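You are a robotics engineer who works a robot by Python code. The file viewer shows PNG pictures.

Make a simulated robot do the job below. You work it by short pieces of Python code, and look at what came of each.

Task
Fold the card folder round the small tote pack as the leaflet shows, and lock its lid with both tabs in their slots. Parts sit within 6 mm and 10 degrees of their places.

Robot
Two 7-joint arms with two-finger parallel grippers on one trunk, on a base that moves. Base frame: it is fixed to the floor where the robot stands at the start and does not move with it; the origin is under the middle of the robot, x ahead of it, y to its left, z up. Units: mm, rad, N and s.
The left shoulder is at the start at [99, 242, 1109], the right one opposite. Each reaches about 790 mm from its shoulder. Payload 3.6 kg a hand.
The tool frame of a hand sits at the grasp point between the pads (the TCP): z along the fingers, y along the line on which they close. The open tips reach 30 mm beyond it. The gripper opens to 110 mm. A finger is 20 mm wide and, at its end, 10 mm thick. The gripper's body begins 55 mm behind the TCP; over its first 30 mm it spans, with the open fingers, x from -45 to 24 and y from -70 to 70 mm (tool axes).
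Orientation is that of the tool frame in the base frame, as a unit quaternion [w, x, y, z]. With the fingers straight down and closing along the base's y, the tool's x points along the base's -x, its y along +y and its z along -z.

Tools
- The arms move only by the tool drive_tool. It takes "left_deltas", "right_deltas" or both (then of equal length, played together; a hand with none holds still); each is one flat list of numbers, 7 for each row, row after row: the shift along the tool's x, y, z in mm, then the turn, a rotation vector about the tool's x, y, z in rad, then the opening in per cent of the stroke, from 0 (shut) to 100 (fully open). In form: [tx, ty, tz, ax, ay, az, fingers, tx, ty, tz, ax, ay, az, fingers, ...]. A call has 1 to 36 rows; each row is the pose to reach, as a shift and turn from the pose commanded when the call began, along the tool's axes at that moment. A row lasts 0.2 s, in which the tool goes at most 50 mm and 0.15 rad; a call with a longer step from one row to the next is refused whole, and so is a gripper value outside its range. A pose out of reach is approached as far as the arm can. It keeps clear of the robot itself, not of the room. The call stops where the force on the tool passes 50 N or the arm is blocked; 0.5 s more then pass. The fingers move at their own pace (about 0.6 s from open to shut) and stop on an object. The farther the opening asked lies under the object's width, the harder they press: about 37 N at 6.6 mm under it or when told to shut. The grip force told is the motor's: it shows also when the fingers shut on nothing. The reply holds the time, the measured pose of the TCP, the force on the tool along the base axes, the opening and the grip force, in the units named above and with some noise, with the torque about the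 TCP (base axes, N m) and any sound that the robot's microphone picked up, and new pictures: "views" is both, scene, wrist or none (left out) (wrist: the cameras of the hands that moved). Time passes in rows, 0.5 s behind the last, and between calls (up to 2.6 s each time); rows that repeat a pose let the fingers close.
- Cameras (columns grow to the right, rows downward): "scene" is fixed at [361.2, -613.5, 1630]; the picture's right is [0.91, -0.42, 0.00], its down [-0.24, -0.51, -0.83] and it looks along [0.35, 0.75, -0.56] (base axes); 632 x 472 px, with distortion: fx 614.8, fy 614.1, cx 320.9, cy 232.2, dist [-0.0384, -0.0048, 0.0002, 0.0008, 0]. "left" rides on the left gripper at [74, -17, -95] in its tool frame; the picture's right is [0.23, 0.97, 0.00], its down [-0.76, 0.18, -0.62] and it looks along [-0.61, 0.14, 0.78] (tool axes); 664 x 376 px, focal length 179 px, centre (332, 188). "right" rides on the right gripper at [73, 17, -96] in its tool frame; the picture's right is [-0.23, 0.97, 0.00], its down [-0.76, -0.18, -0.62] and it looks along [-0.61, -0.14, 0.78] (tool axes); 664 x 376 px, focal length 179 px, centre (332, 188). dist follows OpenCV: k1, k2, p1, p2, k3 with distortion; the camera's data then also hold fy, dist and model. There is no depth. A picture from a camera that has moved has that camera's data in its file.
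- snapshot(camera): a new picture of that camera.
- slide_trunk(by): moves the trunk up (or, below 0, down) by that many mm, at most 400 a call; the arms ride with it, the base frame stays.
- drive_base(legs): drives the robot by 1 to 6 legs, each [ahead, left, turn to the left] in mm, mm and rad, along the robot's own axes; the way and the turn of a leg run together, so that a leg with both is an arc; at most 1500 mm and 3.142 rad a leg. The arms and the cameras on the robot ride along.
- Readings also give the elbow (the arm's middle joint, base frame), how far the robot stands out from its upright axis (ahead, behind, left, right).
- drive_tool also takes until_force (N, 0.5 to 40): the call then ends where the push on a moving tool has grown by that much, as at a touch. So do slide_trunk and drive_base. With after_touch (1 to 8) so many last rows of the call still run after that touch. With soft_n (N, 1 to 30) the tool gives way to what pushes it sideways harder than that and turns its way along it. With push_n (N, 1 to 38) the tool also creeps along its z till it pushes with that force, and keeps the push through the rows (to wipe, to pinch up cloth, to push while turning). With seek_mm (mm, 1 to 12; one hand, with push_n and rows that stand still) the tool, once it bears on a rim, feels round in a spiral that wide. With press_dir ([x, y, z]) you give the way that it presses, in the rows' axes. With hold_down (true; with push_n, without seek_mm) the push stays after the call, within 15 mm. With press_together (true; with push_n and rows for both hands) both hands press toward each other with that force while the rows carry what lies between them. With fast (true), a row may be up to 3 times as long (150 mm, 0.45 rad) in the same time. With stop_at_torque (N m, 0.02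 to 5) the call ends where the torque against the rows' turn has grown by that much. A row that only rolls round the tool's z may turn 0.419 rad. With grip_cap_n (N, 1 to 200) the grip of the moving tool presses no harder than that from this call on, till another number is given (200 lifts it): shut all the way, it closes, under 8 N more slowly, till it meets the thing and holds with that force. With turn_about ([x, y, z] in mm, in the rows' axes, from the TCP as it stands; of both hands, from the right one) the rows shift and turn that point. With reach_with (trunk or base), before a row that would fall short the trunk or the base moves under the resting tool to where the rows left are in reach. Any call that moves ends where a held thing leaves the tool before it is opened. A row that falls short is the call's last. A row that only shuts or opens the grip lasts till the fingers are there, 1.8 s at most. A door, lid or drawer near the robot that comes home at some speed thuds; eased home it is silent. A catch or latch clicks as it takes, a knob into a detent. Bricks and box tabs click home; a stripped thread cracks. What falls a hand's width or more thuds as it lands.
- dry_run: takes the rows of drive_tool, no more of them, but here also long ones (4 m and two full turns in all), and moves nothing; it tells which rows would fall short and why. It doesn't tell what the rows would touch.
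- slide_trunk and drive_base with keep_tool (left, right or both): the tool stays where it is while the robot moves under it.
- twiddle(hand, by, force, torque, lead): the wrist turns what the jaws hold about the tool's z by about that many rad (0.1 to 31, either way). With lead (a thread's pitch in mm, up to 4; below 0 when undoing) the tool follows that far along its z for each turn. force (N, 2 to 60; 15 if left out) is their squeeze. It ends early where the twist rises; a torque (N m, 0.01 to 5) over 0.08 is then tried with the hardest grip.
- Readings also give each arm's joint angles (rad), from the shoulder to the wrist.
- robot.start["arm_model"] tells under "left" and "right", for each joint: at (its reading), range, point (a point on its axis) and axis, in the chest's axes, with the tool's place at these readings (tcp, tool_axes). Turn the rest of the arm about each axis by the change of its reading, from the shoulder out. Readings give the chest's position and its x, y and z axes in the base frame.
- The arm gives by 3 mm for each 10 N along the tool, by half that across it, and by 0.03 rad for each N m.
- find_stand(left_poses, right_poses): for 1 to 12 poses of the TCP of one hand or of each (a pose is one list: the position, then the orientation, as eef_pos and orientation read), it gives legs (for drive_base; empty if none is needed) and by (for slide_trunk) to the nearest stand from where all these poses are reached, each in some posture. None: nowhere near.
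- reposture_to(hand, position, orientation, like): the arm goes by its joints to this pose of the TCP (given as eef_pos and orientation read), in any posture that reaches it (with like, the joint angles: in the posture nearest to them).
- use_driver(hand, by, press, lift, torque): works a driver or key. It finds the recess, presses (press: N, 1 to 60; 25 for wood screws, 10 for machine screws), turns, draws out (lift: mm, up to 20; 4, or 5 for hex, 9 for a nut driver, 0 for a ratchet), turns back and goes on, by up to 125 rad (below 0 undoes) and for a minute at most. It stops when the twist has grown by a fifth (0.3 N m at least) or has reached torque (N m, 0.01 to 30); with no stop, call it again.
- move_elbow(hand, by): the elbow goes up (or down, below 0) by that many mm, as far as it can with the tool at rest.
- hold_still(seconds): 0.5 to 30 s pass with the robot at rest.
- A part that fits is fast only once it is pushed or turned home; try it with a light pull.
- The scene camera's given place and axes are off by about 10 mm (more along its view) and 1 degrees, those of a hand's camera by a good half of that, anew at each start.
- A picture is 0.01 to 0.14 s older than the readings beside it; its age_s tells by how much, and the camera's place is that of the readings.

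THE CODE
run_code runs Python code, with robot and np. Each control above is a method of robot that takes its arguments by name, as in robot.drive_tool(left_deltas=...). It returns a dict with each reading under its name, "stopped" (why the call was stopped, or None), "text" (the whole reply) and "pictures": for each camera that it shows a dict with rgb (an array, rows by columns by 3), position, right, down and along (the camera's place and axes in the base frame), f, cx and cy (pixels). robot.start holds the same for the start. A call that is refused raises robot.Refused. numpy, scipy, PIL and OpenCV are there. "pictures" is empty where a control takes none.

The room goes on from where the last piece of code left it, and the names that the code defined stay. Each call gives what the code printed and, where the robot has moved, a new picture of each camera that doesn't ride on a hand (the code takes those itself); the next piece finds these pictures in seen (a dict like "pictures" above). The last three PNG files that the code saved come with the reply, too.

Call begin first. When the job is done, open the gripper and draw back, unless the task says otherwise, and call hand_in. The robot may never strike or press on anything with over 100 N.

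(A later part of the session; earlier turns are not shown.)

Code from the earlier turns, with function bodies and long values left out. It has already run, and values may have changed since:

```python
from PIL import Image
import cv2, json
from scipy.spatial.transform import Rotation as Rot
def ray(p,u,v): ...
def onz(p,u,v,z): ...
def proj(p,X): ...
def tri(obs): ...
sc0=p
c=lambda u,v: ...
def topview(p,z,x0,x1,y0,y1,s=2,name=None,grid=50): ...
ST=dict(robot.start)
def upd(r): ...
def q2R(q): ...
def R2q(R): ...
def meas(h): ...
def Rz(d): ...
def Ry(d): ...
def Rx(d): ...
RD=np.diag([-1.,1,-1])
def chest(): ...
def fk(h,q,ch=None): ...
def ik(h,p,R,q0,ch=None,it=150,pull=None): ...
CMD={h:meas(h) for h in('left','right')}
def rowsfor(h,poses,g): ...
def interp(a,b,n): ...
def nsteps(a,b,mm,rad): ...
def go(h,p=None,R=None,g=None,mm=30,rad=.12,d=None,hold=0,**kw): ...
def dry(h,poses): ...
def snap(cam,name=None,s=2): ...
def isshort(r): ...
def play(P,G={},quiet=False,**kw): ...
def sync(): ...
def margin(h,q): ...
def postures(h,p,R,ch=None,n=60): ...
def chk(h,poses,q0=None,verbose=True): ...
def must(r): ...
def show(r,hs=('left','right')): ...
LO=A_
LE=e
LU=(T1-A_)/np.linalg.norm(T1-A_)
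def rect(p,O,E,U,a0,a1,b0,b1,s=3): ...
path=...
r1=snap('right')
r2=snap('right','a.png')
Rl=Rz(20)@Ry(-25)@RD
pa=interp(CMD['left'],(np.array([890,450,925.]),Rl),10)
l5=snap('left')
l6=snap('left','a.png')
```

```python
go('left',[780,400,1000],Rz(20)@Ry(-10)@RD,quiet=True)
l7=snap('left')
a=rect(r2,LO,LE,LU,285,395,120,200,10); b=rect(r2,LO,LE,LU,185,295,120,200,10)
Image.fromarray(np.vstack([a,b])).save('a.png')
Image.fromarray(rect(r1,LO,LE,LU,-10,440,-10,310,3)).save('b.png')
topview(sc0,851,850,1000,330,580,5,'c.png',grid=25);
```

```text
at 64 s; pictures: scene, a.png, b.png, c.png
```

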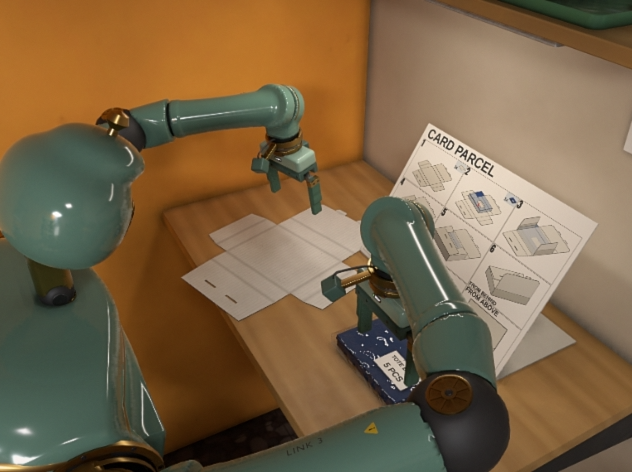

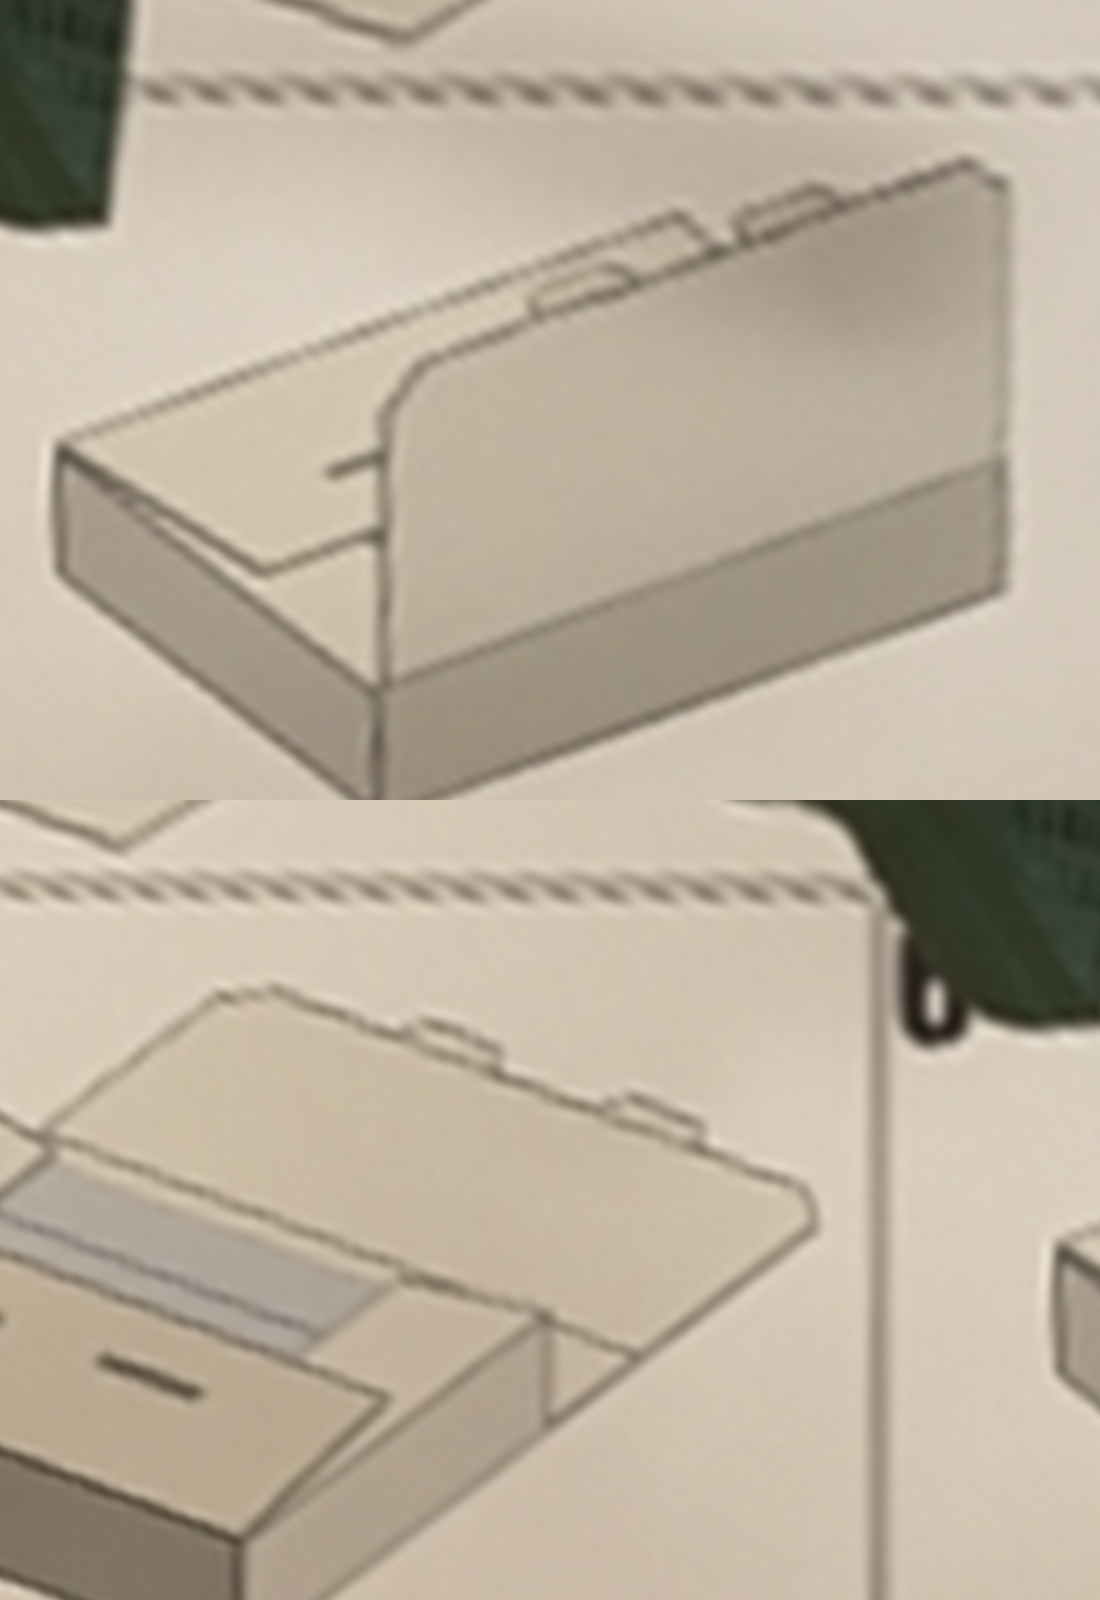

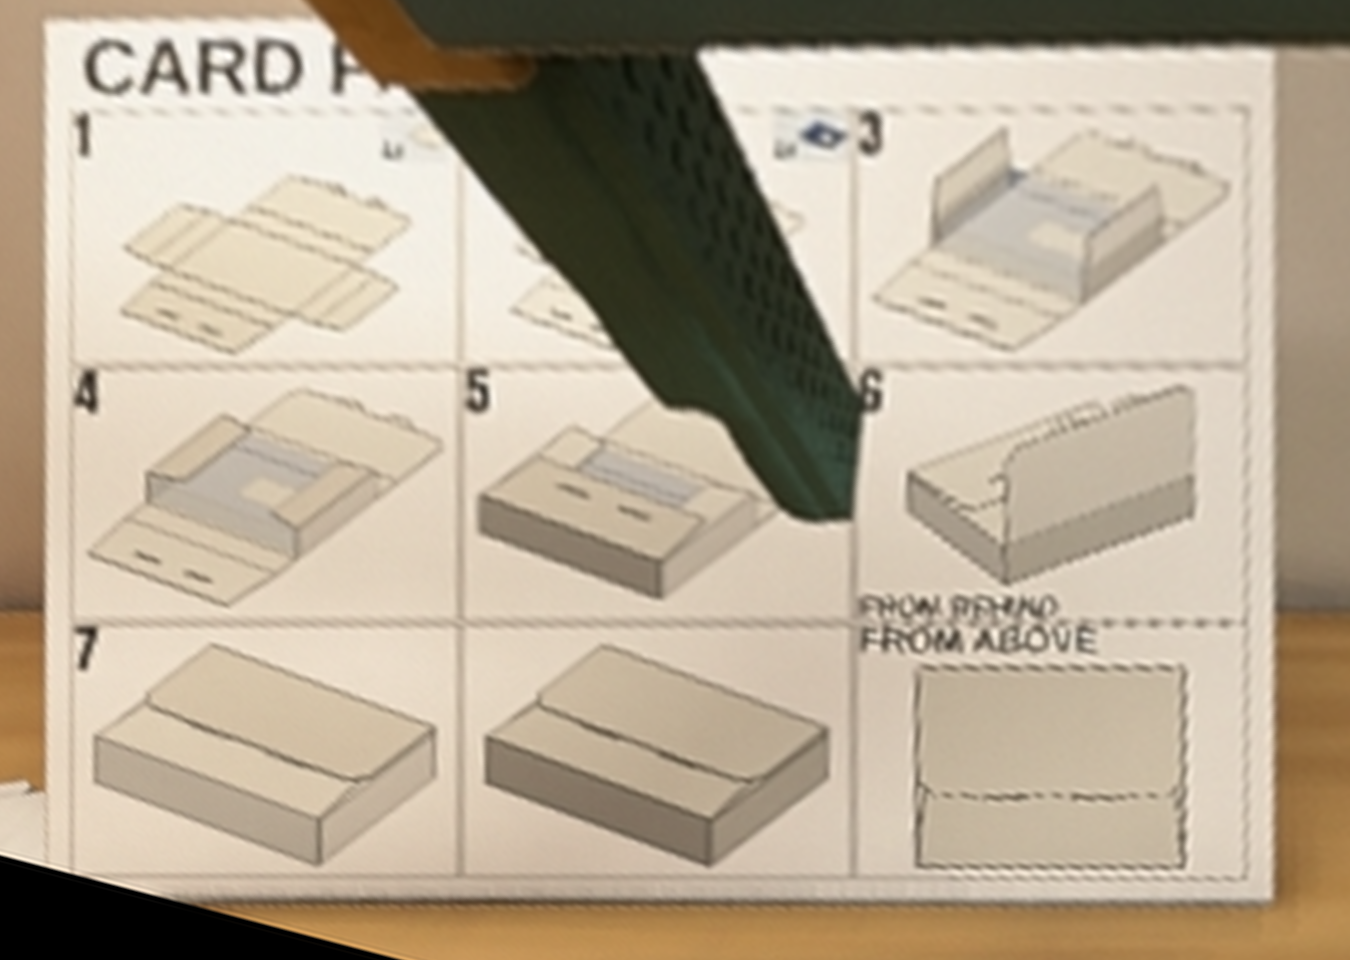

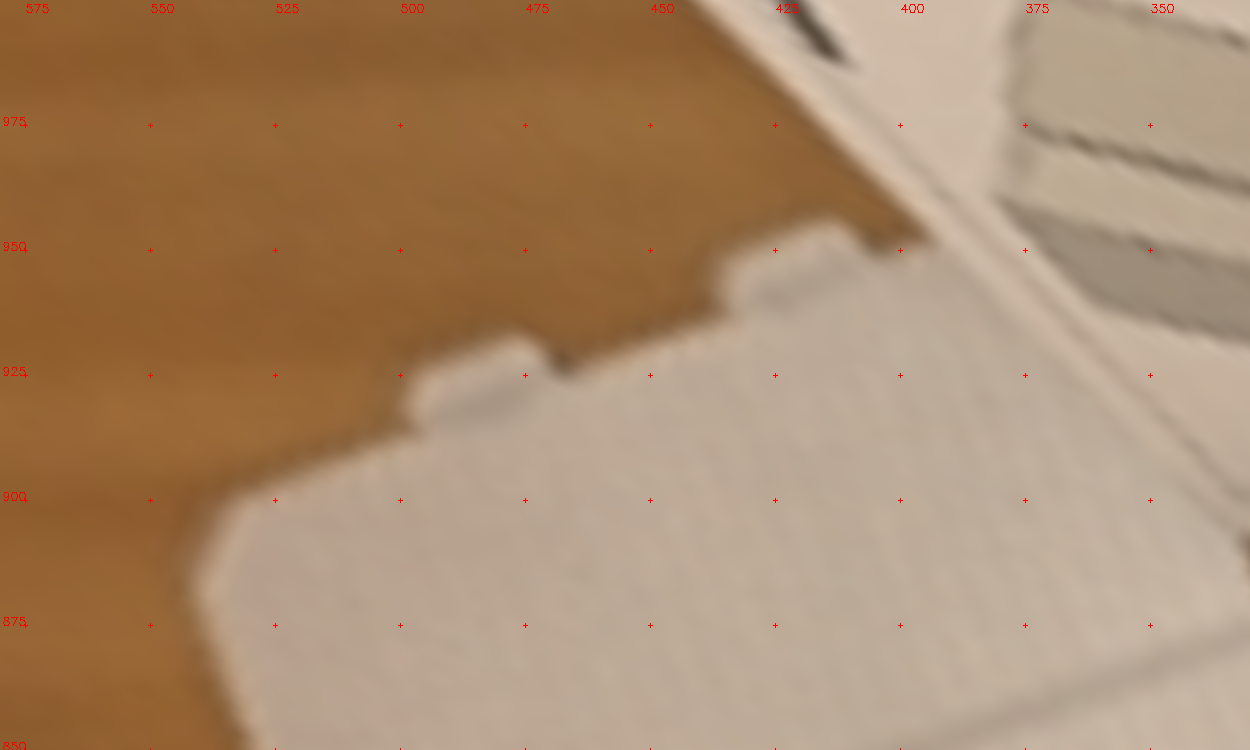

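```python
def snapm(h):
    r=upd(robot.hold_still(seconds=.5))
    p=snap(h);p['tool']=meas(h);p['h']=h;return p
CAL=[]
for pp,RR in [([780,400,1000],Rz(20)@Ry(-10)@RD),([800,420,930],Rz(20)@Ry(-10)@RD),([720,420,930],Rz(60)@RD),([640,400,930],Rz(10)@RD),([600,330,920],Rz(-20)@RD),([700,290,930],Rz(-50)@RD),([660,340,1060],Rz(0)@RD),([640,300,980],Rz(30)@Ry(-20)@RD)]:
    pa=interp(CMD['left'],(np.array(pp,float),RR),12)
    go('left',pp,RR,quiet=True)
    CAL.append(snapm('left'));print(ST['left_elbow'],ST['left_joint angles'])
Image.fromarray(np.vstack([np.hstack([CAL[i]['rgb'],CAL[i+1]['rgb']]) for i in range(0,8,2)])).rotate(180).save('a.png')
```

```text
[474.1, 473.5, 1146.8] [2.086, 0.969, -1.693, 1.45, 2.203, -1.909, 1.368]
[483.0, 470.2, 1117.4] [1.929, 0.953, -1.696, 1.358, 2.049, -1.709, 1.213]
[442.2, 494.8, 1128.7] [2.049, 1.101, -1.829, 1.559, 2.269, -1.857, 2.004]
[375.5, 521.9, 1115.5] [1.997, 1.325, -1.737, 1.941, 2.238, -1.916, 1.337]
[382.6, 517.9, 1111.2] [1.946, 1.312, -1.693, 2.215, 2.213, -1.895, 1.093]
[477.6, 475.1, 1122.4] [1.937, 0.969, -1.663, 1.836, 2.257, -1.901, 0.532]
[419.9, 489.4, 1188.3] [2.428, 1.091, -1.857, 1.836, 2.677, -2.185, 1.433]
[413.1, 502.9, 1164.8] [2.332, 1.152, -1.927, 2.316, 2.042, -1.85, 2.178]
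at 80 s; pictures: scene, a.png
```

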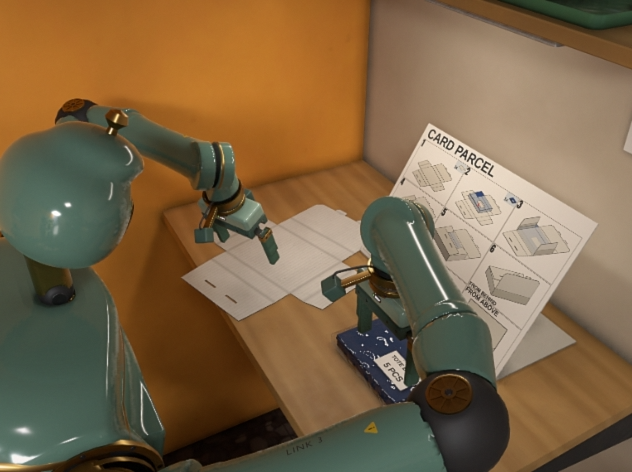

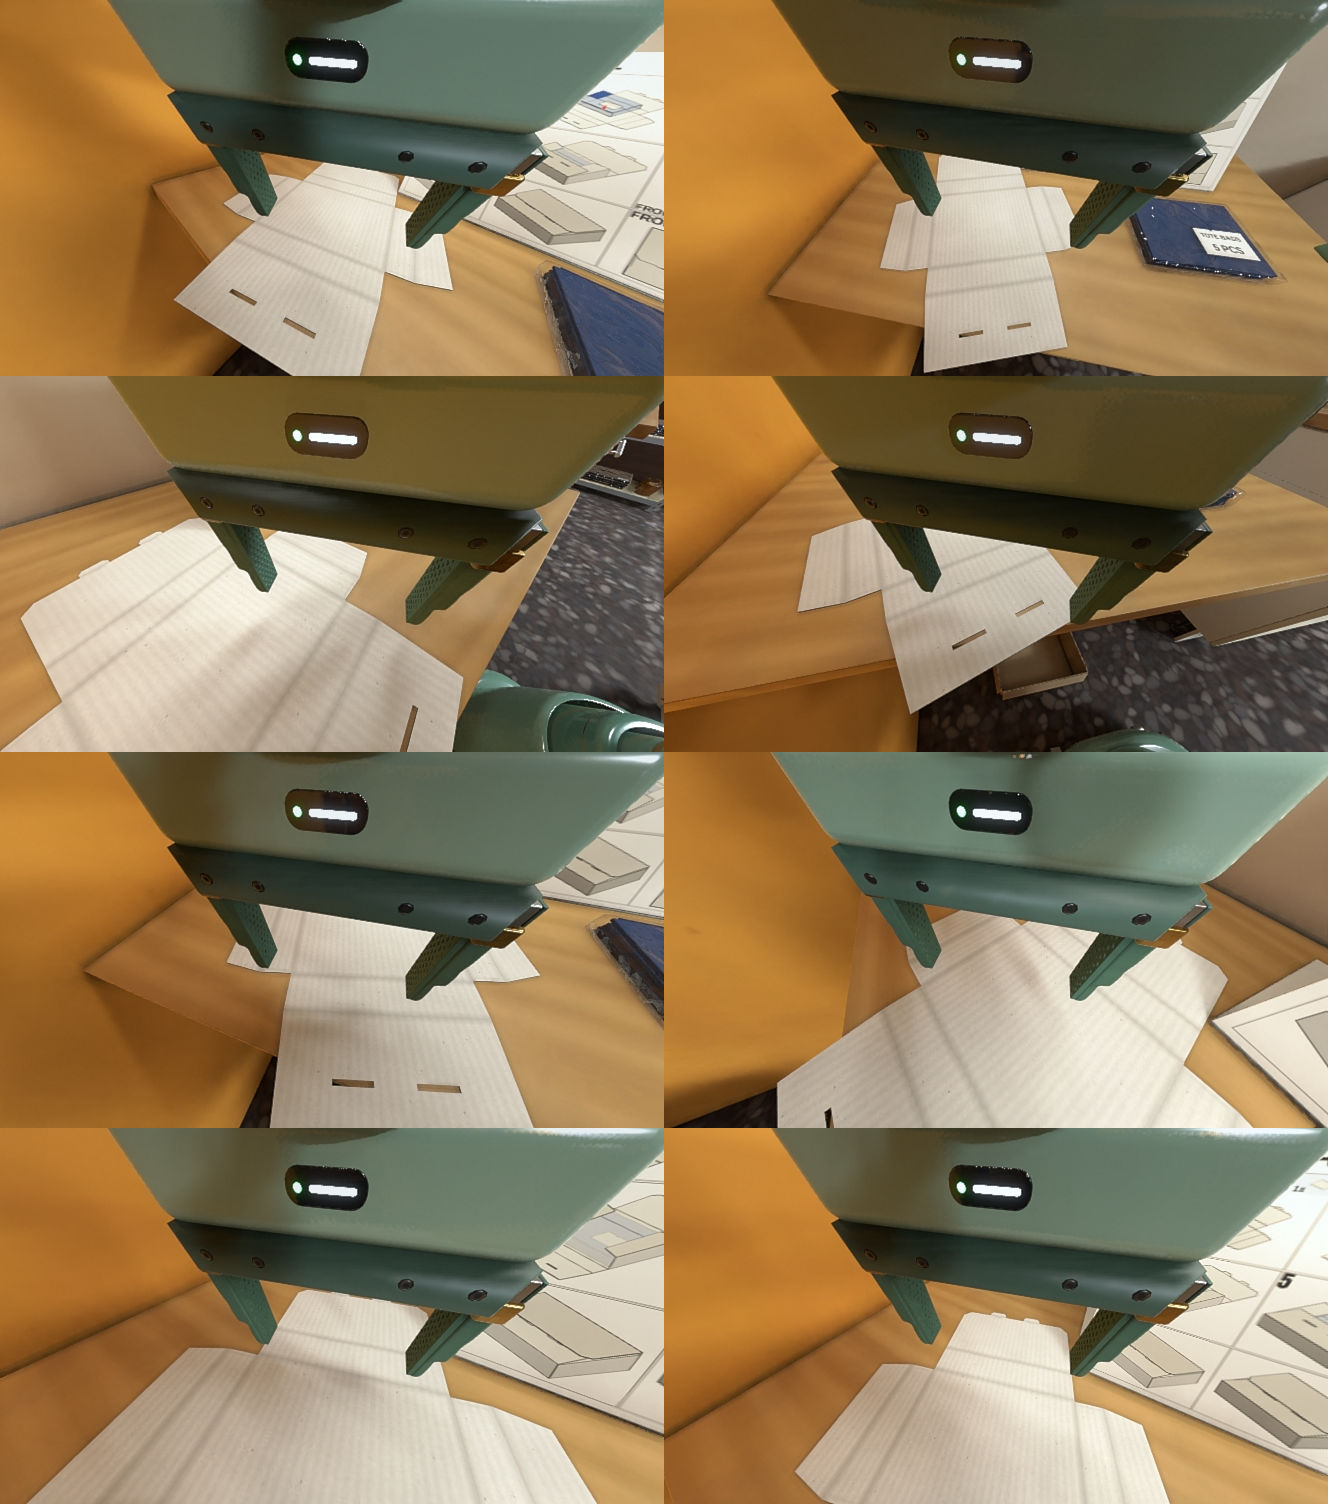

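```python
go('left',[640,440,1100],Rz(0)@RD,quiet=True);print(ST['left_elbow'])
for pp,RR in [([700,120,980],Rz(60)@RD),([700,210,950],Rz(70)@Ry(-20)@RD),([640,200,940],Rz(40)@Rx(15)@RD),([750,190,950],Rz(95)@Ry(-20)@RD),([660,190,960],Rz(0)@Rx(20)@RD)]:
    go('right',pp,RR,quiet=True)
    CAL.append(snapm('right'));print(ST['right_elbow'],ST['right_joint angles'])
go('right',[700,-60,1000],Rz(4)@RD,quiet=True);CAL.append(snapm('right'))
Image.fromarray(np.vstack([np.hstack([CAL[i]['rgb'],CAL[i+1]['rgb']]) for i in range(8,14,2)])).rotate(180).save('a.png')
```

```text
[382.4, 508.7, 1179.0]
[624.1, -156.1, 1131.5] [1.906, -0.183, -1.445, 1.152, 2.334, -2.114, 1.094]
[614.2, -129.2, 1080.4] [1.712, -0.279, -1.319, 1.129, 1.813, -1.73, 0.756]
[609.5, -117.4, 1088.8] [1.749, -0.319, -1.393, 1.082, 2.203, -1.866, 1.363]
[607.0, -114.8, 1074.8] [1.684, -0.335, -1.145, 0.778, 1.892, -1.819, 0.037]
[624.9, -156.7, 1096.3] [1.785, -0.187, -1.405, 1.304, 2.0, -1.656, 2.056]
at 98 s; pictures: scene, a.png
```

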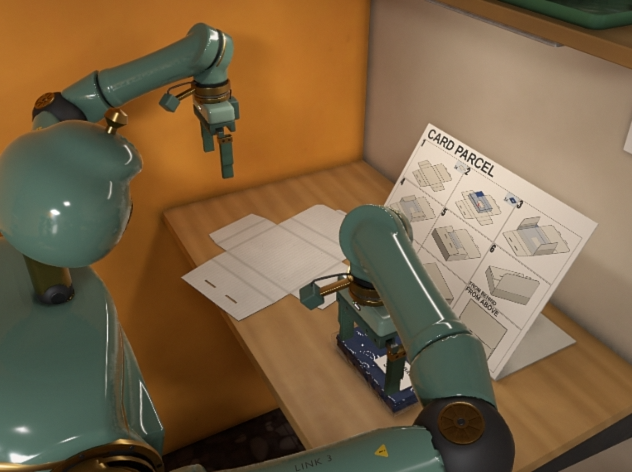

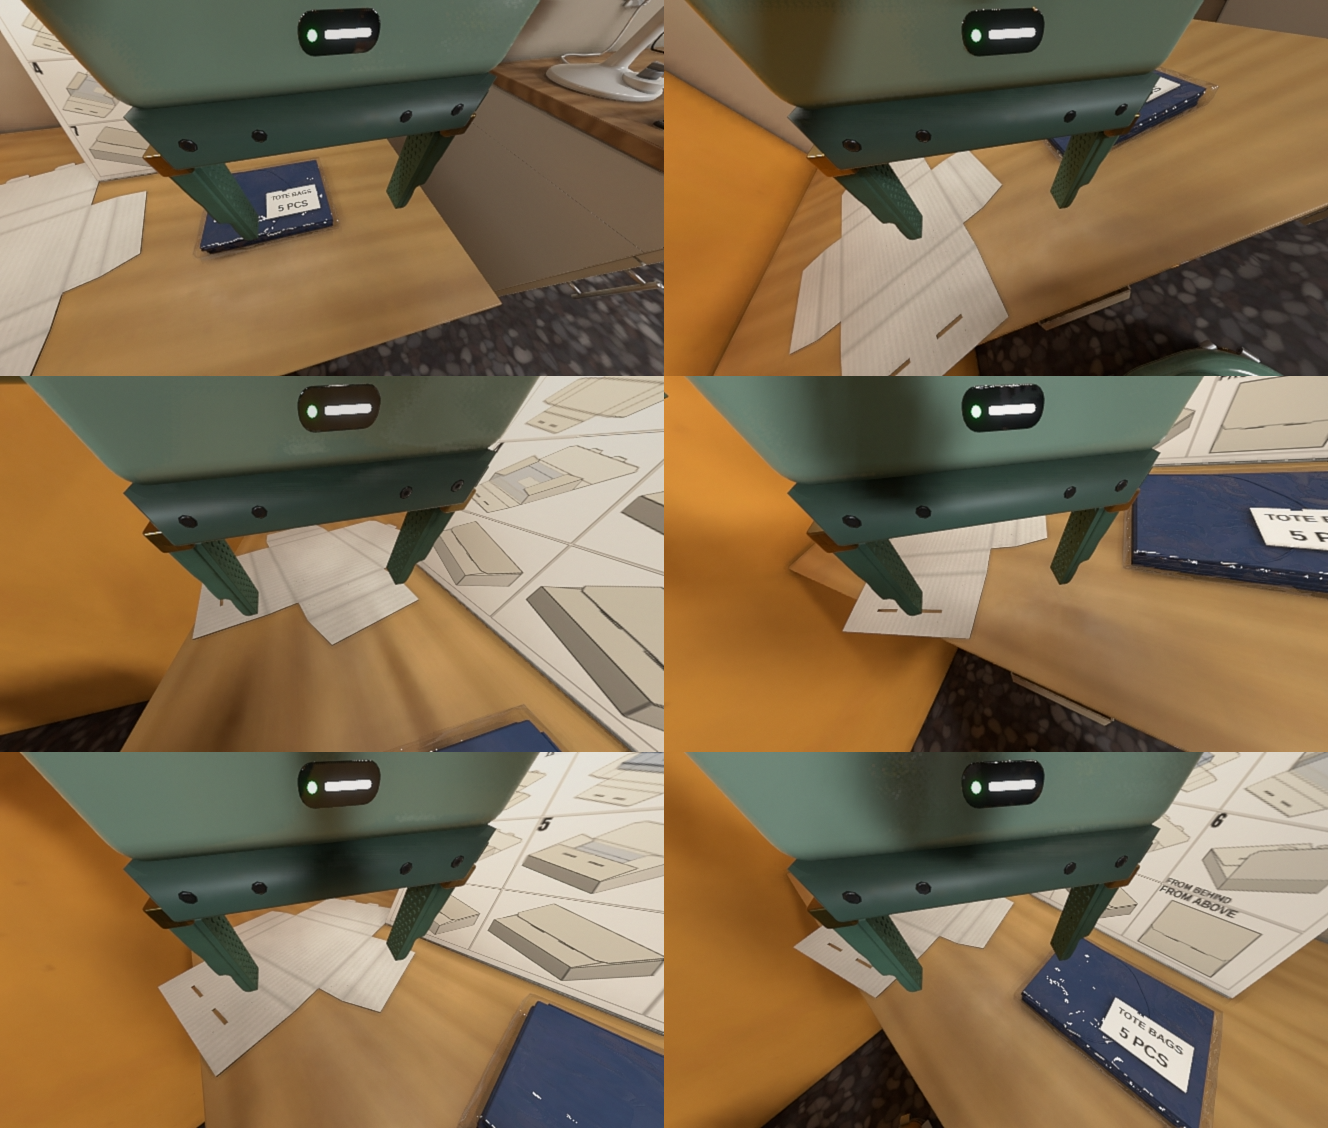

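```python
from scipy.optimize import least_squares
from scipy.ndimage import map_coordinates, gaussian_filter
OFF={'left':np.zeros(6),'right':np.zeros(6),'scene':np.zeros(6)}
def corr(p,o):
    M=np.array([p['right'],p['down'],p['along']]).T
    q=dict(p);q['position']=np.array(p['position'])+M@o[:3]
    M2=M@Rot.from_rotvec(o[3:]/100).as_matrix()
    q['right'],q['down'],q['along']=M2.T;return q
names=['a','b','hs','Ls','bs','hl','Ll','bl','cl','hw','Lw','aw1','aw2','su','sv','sl','sw','tl','tw']
D0=dict(a=73,b=98,hs=37,Ls=82,bs=91,hl=39,Ll=93,bl=98,cl=11,hw=37,Lw=40,aw1=70,aw2=60,su=54,sv=33,sl=16,sw=2.5,tl=10.5,tw=13.5)
def edges(D):
    g=type('o',(),D);E=[]
    us=-g.a-g.hs;ul=g.a+g.hl
    for s in(1,-1):
        P=[(us-g.Ls,0),(us-g.Ls,g.bs),(us,g.b),(-g.a,g.b),(-g.aw1,g.b+g.hw),(-g.aw2,g.b+g.hw+g.Lw),(g.aw2,g.b+g.hw+g.Lw),(g.aw1,g.b+g.hw),(g.a,g.b),(ul,g.b),(ul+g.Ll-g.cl,g.bl),(ul+g.Ll,g.bl-g.cl),(ul+g.Ll,g.sv+g.tw),(ul+g.Ll+g.tl/2,g.sv+g.tw),(ul+g.Ll+g.tl,g.sv+g.tw-3.5),(ul+g.Ll+g.tl,g.sv-g.tw+3.5),(ul+g.Ll+g.tl/2,g.sv-g.tw),(ul+g.Ll,g.sv-g.tw),(ul+g.Ll,0)]
        S=[(us-g.su-g.sw,g.sv-g.sl),(us-g.su+g.sw,g.sv-g.sl),(us-g.su+g.sw,g.sv+g.sl),(us-g.su-g.sw,g.sv+g.sl),(us-g.su-g.sw,g.sv-g.sl)]
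        for Q in(P,S):
            Q=np.array(Q,float)*[1,s]
            for i in range(len(Q)-1): E.append((Q[i],Q[i+1]) if s>0 else (Q[i+1],Q[i]))
    return np.array(E)
E0=edges(D0);SI=[];ST_=[]
for i,(a,b) in enumerate(E0):
    L=np.linalg.norm(b-a);n=max(1,int(L/5))
    for t in (np.arange(n)+.5)/n: SI.append(i);ST_.append(t)
SI=np.array(SI);ST_=np.array(ST_)
def c2w(pose,uv,z=851.5):
    t=np.radians(pose[2]);uv=np.atleast_2d(uv)
    return np.c_[pose[0]+uv[:,0]*np.cos(t)-uv[:,1]*np.sin(t),pose[1]+uv[:,0]*np.sin(t)+uv[:,1]*np.cos(t),np.full(len(uv),z)]
def samples(D):
    E=edges(D);d=E[SI,1]-E[SI,0];P=E[SI,0]+d*ST_[:,None];d=d/np.linalg.norm(d,axis=1)[:,None]
    return P,d,np.c_[-d[:,1],d[:,0]]
def measure(p,pose,D,rad):
    P,T,N=samples(D);W=c2w(pose,P);uv=proj(p,W);t=proj(p,c2w(pose,P+T*.5))-uv;o=proj(p,c2w(pose,P+N*.5))-uv
    n=np.c_[-t[:,1],t[:,0]];n/=np.linalg.norm(n,axis=1)[:,None];n*=np.sign((n*o).sum(1))[:,None]
    H,Wd=p['rgb'].shape[:2];im=p['rgb'].astype(float)
    ss=np.arange(-rad-2,rad+2.01,.25);X=uv[:,None]+n[:,None]*ss[None,:,None]
    ch=[map_coordinates(im[...,k],[X[...,1],X[...,0]],order=1) for k in range(3)]
    B=ch[2];g=B[:,:-4]-B[:,4:];g[:,:6]=0;g[:,-6:]=0;k=g.argmax(1);ar=np.arange(len(k))
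    w=np.clip(g-.5*g.max(1)[:,None],0,None)*(np.abs(np.arange(g.shape[1])[None]-k[:,None])<6)
    s=(w*ss[2:-2]).sum(1)/(w.sum(1)+1e-9)
    ci=np.array([c_[ar,np.clip(k+2-7,0,len(ss)-1)] for c_ in ch]);co=np.array([c_[ar,np.clip(k+2+7,0,len(ss)-1)] for c_ in ch])
    ok=(g.max(1)>18)&(ci[2]>.7*ci[0])&(ci[0]>=ci[1]-3)&(ci[0]>100)&(co[0]>1.3*co[2])&(co[0]>1.12*co[1])&(uv[:,0]>8)&(uv[:,0]<Wd-8)&(uv[:,1]>8)&(uv[:,1]<H-8)&((W-p['position'])@p['along']>20)
    return np.where(ok)[0],(uv+n*s[:,None])[ok],n[ok]
sc0['h']='scene'
pics=CAL+[sc0];l6['h']='left';l5['h']='left';pics+= [l6,l5]
x=np.r_[735,378,20,np.zeros(18),[D0[k] for k in names]];x0=x.copy()
def unpack(x): return x[:3],{'left':x[3:9],'right':x[9:15],'scene':x[15:21]},dict(zip(names,x[21:]))
for rad in(8,6,4,3,2,2):
    pose,O,D=unpack(x);M=[measure(corr(p_,O[p_['h']]),pose,D,rad) for p_ in pics]
    def res(x):
        pose,O,D=unpack(x);W=c2w(pose,samples(D)[0])
        return np.concatenate([((proj(corr(p_,O[p_['h']]),W[i])-m)*n).sum(1) for p_,(i,m,n) in zip(pics,M) if len(i)]+[x[3:21]/np.tile([6,6,6,1,1,1],3)*.5,(x[21:]-x0[21:])*.02])
    s_=least_squares(res,x,loss='soft_l1',f_scale=.4);x=s_.x;print(rad,np.median(np.abs(s_.fun)),[len(m[0]) for m in M])
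POSE,OFF,D=unpack(x);print(POSE,OFF,{k:round(v,1) for k,v in D.items()})
```

```text
8 0.26006773870606276 [138, 87, 51, 83, 138, 129, 210, 161, 100, 182, 73, 176, 159, 100, 280, 20, 70]
6 0.2654087811757858 [153, 97, 88, 105, 145, 156, 223, 214, 131, 248, 123, 190, 196, 104, 287, 63, 90]
4 0.25759825145582405 [152, 97, 92, 108, 146, 151, 227, 216, 131, 246, 124, 189, 201, 101, 286, 62, 92]
3 0.25528741591274756 [152, 97, 93, 110, 148, 150, 223, 217, 130, 243, 123, 189, 198, 99, 283, 66, 95]
2 0.255118246588466 [151, 96, 92, 110, 148, 150, 222, 217, 130, 244, 123, 187, 197, 99, 283, 66, 95]
2 0.2545394987642199 [152, 97, 92, 110, 148, 150, 222, 216, 130, 243, 123, 187, 197, 98, 282, 67, 95]
[745.95 383.95  20.36] {'left': array([ 4.74,  8.04, -2.27, -0.21, -0.61, -0.05]), 'right': array([-2.74, -0.92, -3.15, -0.64,  0.09,  0.03]), 'scene': array([-2.25,  2.55, 26.61,  0.61,  0.89, -0.56])} {'a': np.float64(72.3), 'b': np.float64(98.7), 'hs': np.float64(39.9), 'Ls': np.float64(81.9), 'bs': np.float64(90.9), 'hl': np.float64(55.8), 'Ll': np.float64(82.3), 'bl': np.float64(98.9), 'cl': np.float64(12.2), 'hw': np.float64(36.0), 'Lw': np.float64(41.6), 'aw1': np.float64(72.3), 'aw2': np.float64(62.3), 'su': np.float64(52.9), 'sv': np.float64(32.9), 'sl': np.float64(16.2), 'sw': np.float64(2.1), 'tl': np.float64(10.8), 'tw': np.float64(14.9)}
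at 98 s; pictures: none, as the robot has not moved
```

```python
def C(p): return corr(p,OFF[p['h']])
def draw(p,segs,s=3,crop=None,col=(255,0,0),im=None):
    if im is None: im=cv2.resize(p['rgb'],None,fx=s,fy=s,interpolation=cv2.INTER_CUBIC)
    for a,b in segs:
        X=np.linspace(a,b,8)
        if ((X-p['position'])@p['along']).min()<5: continue
        uv=(proj(p,X)+.5)*s-.5
        cv2.polylines(im,[np.round(uv*8).astype(np.int32)],False,col,1,cv2.LINE_AA,3)
    return im
def fing(tool,w):
    p0,R=tool;S=[]
    for s in(1,-1):
        Q=[p0+R@np.array(v,float) for v in[(10,s*w/2,-20),(10,s*w/2,30),(-10,s*w/2,30),(-10,s*w/2,-20)]]
        S+=list(zip(Q[:-1],Q[1:]));S.append((Q[1],p0+R@np.array([10,s*(w/2+10),30])))
    return S
ims=[]
for k in(4,12):
    p_=CAL[k];q=C(p_)
    im=draw(q,[(c2w(POSE,a)[0],c2w(POSE,b)[0]) for a,b in edges(D)]+fing(p_['tool'],109.6),4)
    im=draw(p_,fing(p_['tool'],109.6),4,col=(0,255,255),im=im)
    ims.append(im[0:860,700:2100][::-1,::-1])
Image.fromarray(np.vstack(ims)).save('a.png')
def cardview(p,pose,z=851.5,s=3,U=(-220,240),V=(-200,200)):
    t=np.radians(pose[2]);u=np.array([np.cos(t),np.sin(t),0]);v=np.array([-np.sin(t),np.cos(t),0])
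    return rect(p,np.array([pose[0],pose[1],z]),-v,u,V[0],V[1],U[0],U[1],s)
for k in(0,1,2,3,6,7,5):
    im=cardview(C(CAL[k]),POSE,s=4,U=(-220,240),V=(-200,200)).astype(float)[...,2]
    prof=im[:,int(4*(200-25)):int(4*(200+25))].mean(1);us=240-np.arange(len(prof))/4
    from scipy.signal import find_peaks
    from scipy.ndimage import gaussian_filter1d as gf
    dd=gf(prof,16)-gf(prof,3);pk=find_peaks(dd,height=2.5)[0]
    prof2=im[int(4*(240-30)):int(4*(240+30))].mean(0);vs=200-np.arange(len(prof2))/4
    dd=gf(prof2,16)-gf(prof2,3);pk2=find_peaks(dd,height=2.5)[0]
    print(k,us[pk],vs[pk2])
```

```text
0 [224.   213.25 114.75  74.25 -50.5 ] [ 178.25  152.25  134.75   98.5    33.25   25.25   17.5   -20.5   -43.75
  -59.    -74.5   -82.    -99.75 -115.   -136.   -179.5 ]
1 [214.75 112.75  72.25 -28.  ] [ 177.75  134.5    98.5   -98.5  -134.25 -177.25]
2 [ 233.25  224.5    73.25   50.75  -73.5  -111.75 -149.  ] [ 178.75  135.     99.     41.5    33.75   26.    -19.5   -42.75  -57.75
  -98.25 -112.25]
3 [  13.75  -74.75  -95.   -113.25 -165.25 -189.75] [ 164.25  135.    115.25   99.     41.75   34.    -79.25 -135.25 -153.25
 -177.25]
6 [ 180.75  113.75   73.    -74.25 -112.75 -165.5  -196.25] [ 177.75  134.25  114.     99.     78.75   70.75   63.25   55.75   47.75
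   40.5    32.75   25.     17.25    9.5   -20.75  -59.25  -66.75  -74.5
  -82.25  -99.75 -136.25 -165.   -180.25]
7 [ 213.    115.25   74.5   -73.75 -112.25 -165.   -196.25] [ 109.    100.25   57.75   42.25   34.5    26.75   19.     11.25   -4.
  -19.25  -34.5   -57.75  -65.5   -73.25  -81.    -98.5  -123.5  -134.75
 -178.5 ]
5 [ 223.25  212.5   114.5    73.75  -73.5  -112.   -164.25] [ 104.75   -5.    -43.5   -60.75  -82.25  -87.75  -99.5  -114.75 -135.75
 -180.  ]
at 98 s; pictures: a.png
```

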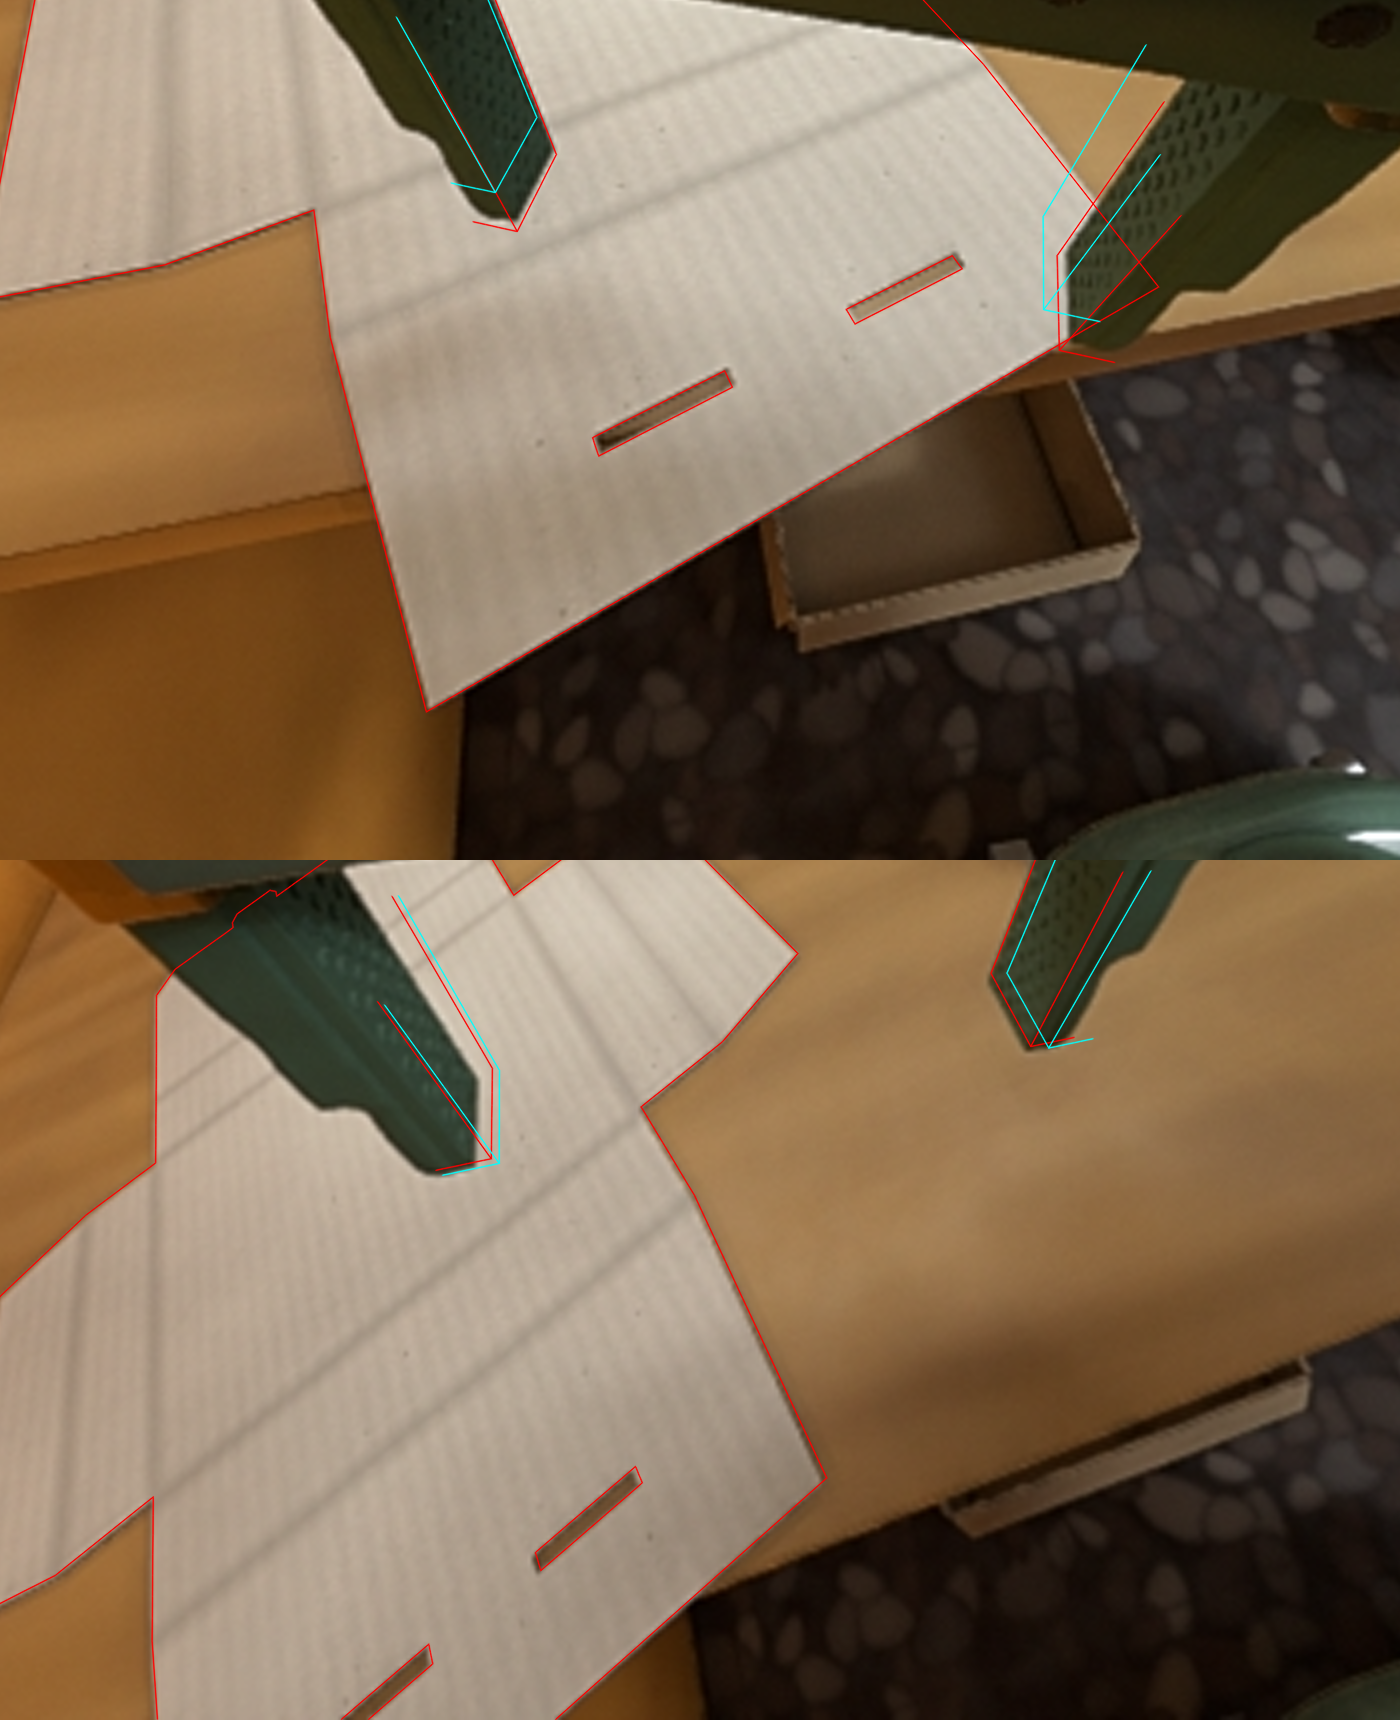

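```python
D.update(hs=112.3-D['a'],hl=114.3-D['a'],Ll=96.1)
ims=[topview(C(q),880,700,900,-120,140,2.5,None,grid=25) for q in(CAL[8],CAL[13],sc0,CAL[6])]
Image.fromarray(np.vstack([np.hstack(ims[:2]),np.hstack(ims[2:])])).save('a.png')
im=Image.fromarray(CAL[10]['rgb']).rotate(180).crop((440,70,664,250)).resize((1344,1080),Image.LANCZOS).save('b.png')
```

```text
at 98 s; pictures: a.png, b.png
```

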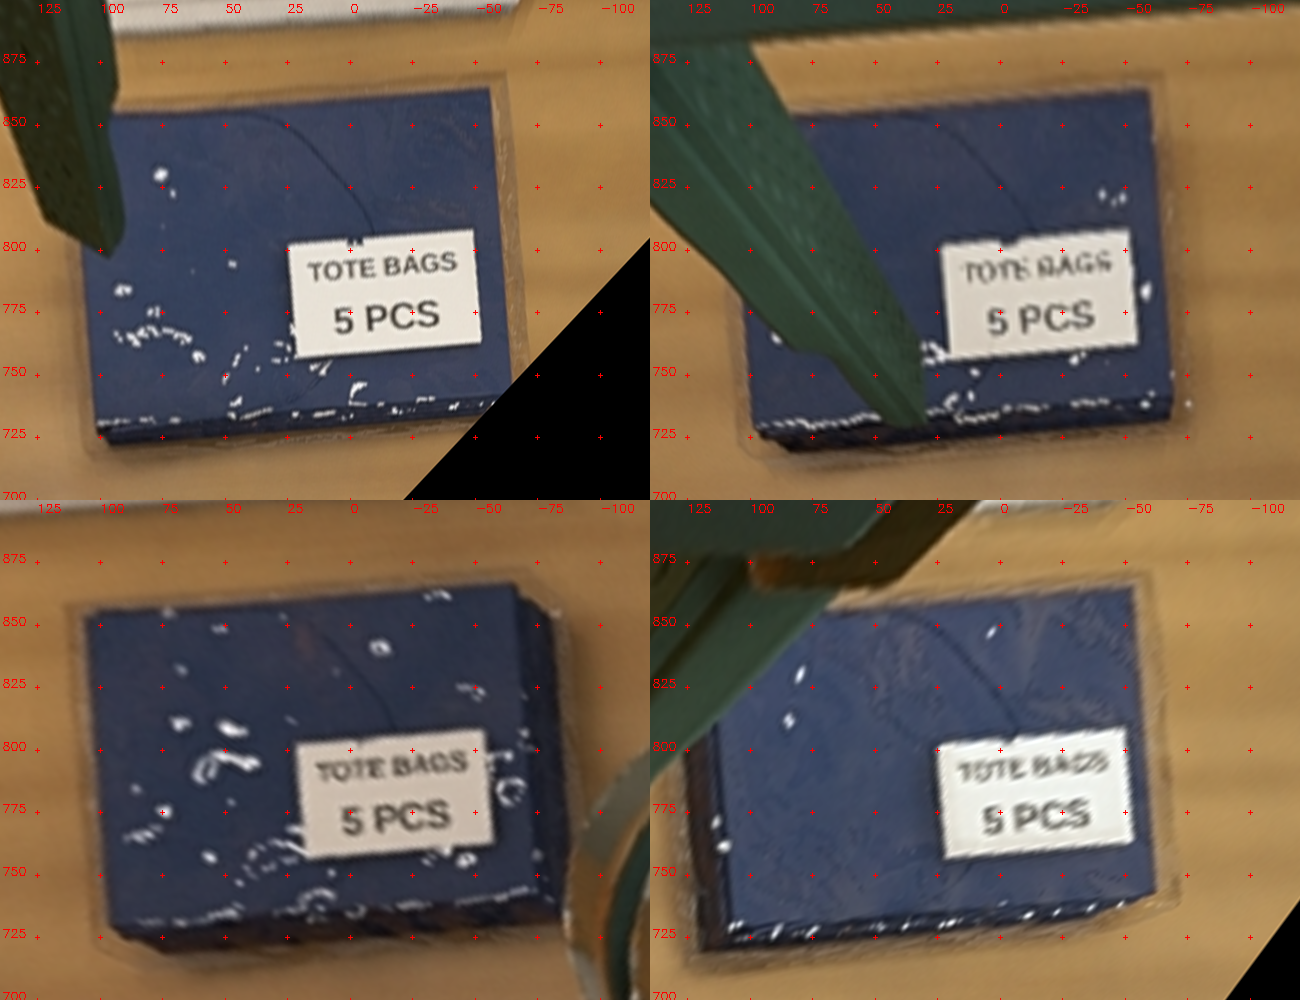

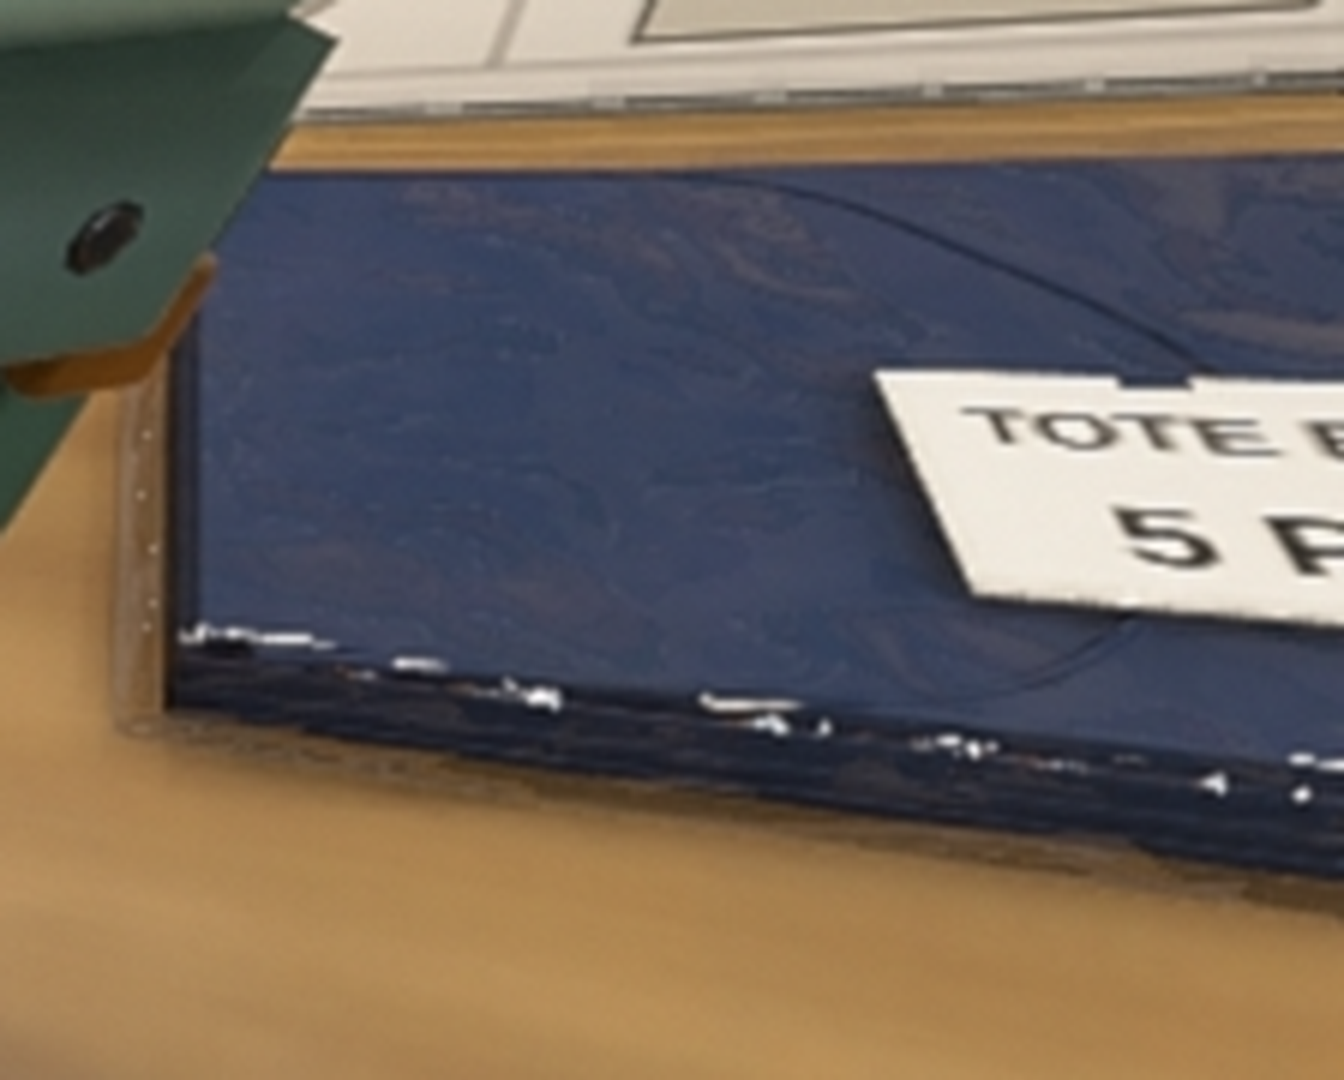

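```python
q=C(sc0)
A_=onz(q,*c(803,280),850);B_=onz(q,496,380,850);e=(B_-A_)/np.linalg.norm(B_-A_)
o,d=ray(q,429,123);T1=o+d*((A_-o)@e)/(d@e)
o,d=ray(q,599,223);T2=o+d*((B_-o)@e)/(d@e)
print(A_,B_,T1,T2)
LO=A_;LE=e;LU=(T2-B_)/np.linalg.norm(T2-B_);LN=np.cross(LE,LU);print(LE,LU,LN)
r2['h']='right';r1['h']='right'
a=rect(C(r2),LO,LE,LU,140,440,60,310,2);b=rect(q,LO,LE,LU,140,440,60,310,2);c_=rect(C(r1),LO,LE,LU,140,440,60,310,2);d_=rect(C(CAL[8]),LO,LE,LU,140,440,60,310,2)
Image.fromarray(np.vstack([np.hstack([a,b]),np.hstack([c_,d_])])).save('a.png')
for k,v in {'table corner':c(15,128),'edge':c(560,960),'wall corner':(364,160)}.items(): print(k,onz(q,*v,850))
q=C(CAL[13]);print(onz(q,663-501,375-303,850),onz(q,663-255,375-374,850),onz(q,663-415,375-180,850))
```

```text
[906.63 337.99 850.  ] [935.13 -83.03 850.  ] [1054.73  348.01 1112.03] [1082.44  -73.06 1114.33]
[ 0.07 -1.    0.  ] [0.49 0.03 0.87] [-0.87 -0.06  0.49]
table corner [558.51 664.1  850.  ]
edge [608.53 -21.23 850.  ]
wall corner [1113.97  703.87  850.  ]
[ 617.17 -247.42  850.  ] [603.94  29.46 850.  ] [ 812.39 -235.23  850.  ]
at 98 s; pictures: a.png
```

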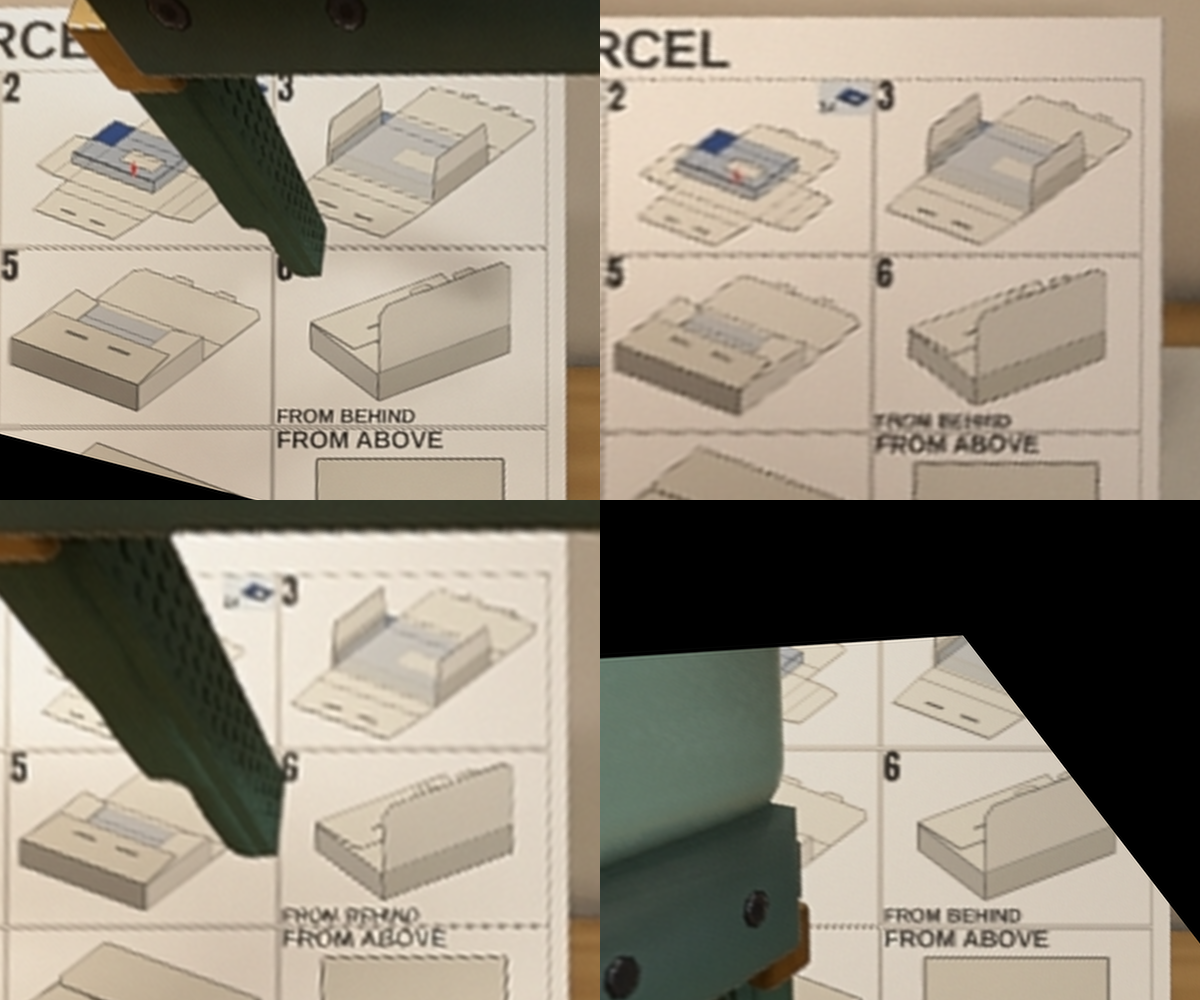

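```python
LO=LO+4*LN
Rl=Rz(4)@Ry(-80)@RD
tg=LO+345*LE+172*LU
# place the camera so that the target is 3 deg on the camera side of tool z
cam=np.array([73,17,-96.]);dirv=Rl@np.array([0.0,0,1])
best=None
for dist in np.arange(80,200,2):
    P=tg-dirv*dist-Rl@cam
    cl=min((P+Rl@np.array(v,float)-LO)@LN for v in[(10,65,30),(10,-65,30),(24,70,-55),(100,17,-80)])
    if cl>28: break
print(dist,P,cl)
P0=P+np.array([-130,-10,0])
path=interp(CMD['right'],(P0,Rl),14)+interp((P0,Rl),(P,Rl),10)
chk('right',path);dry('right',path)
```

```text
134 [ 986.63  -19.48 1080.6 ] 28.101690597628
right maxerr 0.0 minmargin 0.5 q [ 1.89  0.21 -1.65  1.24  0.61 -1.22  1.84] elbow [ 644. -276. 1120.]
every row is in reach
at 98 s; pictures: scene
```

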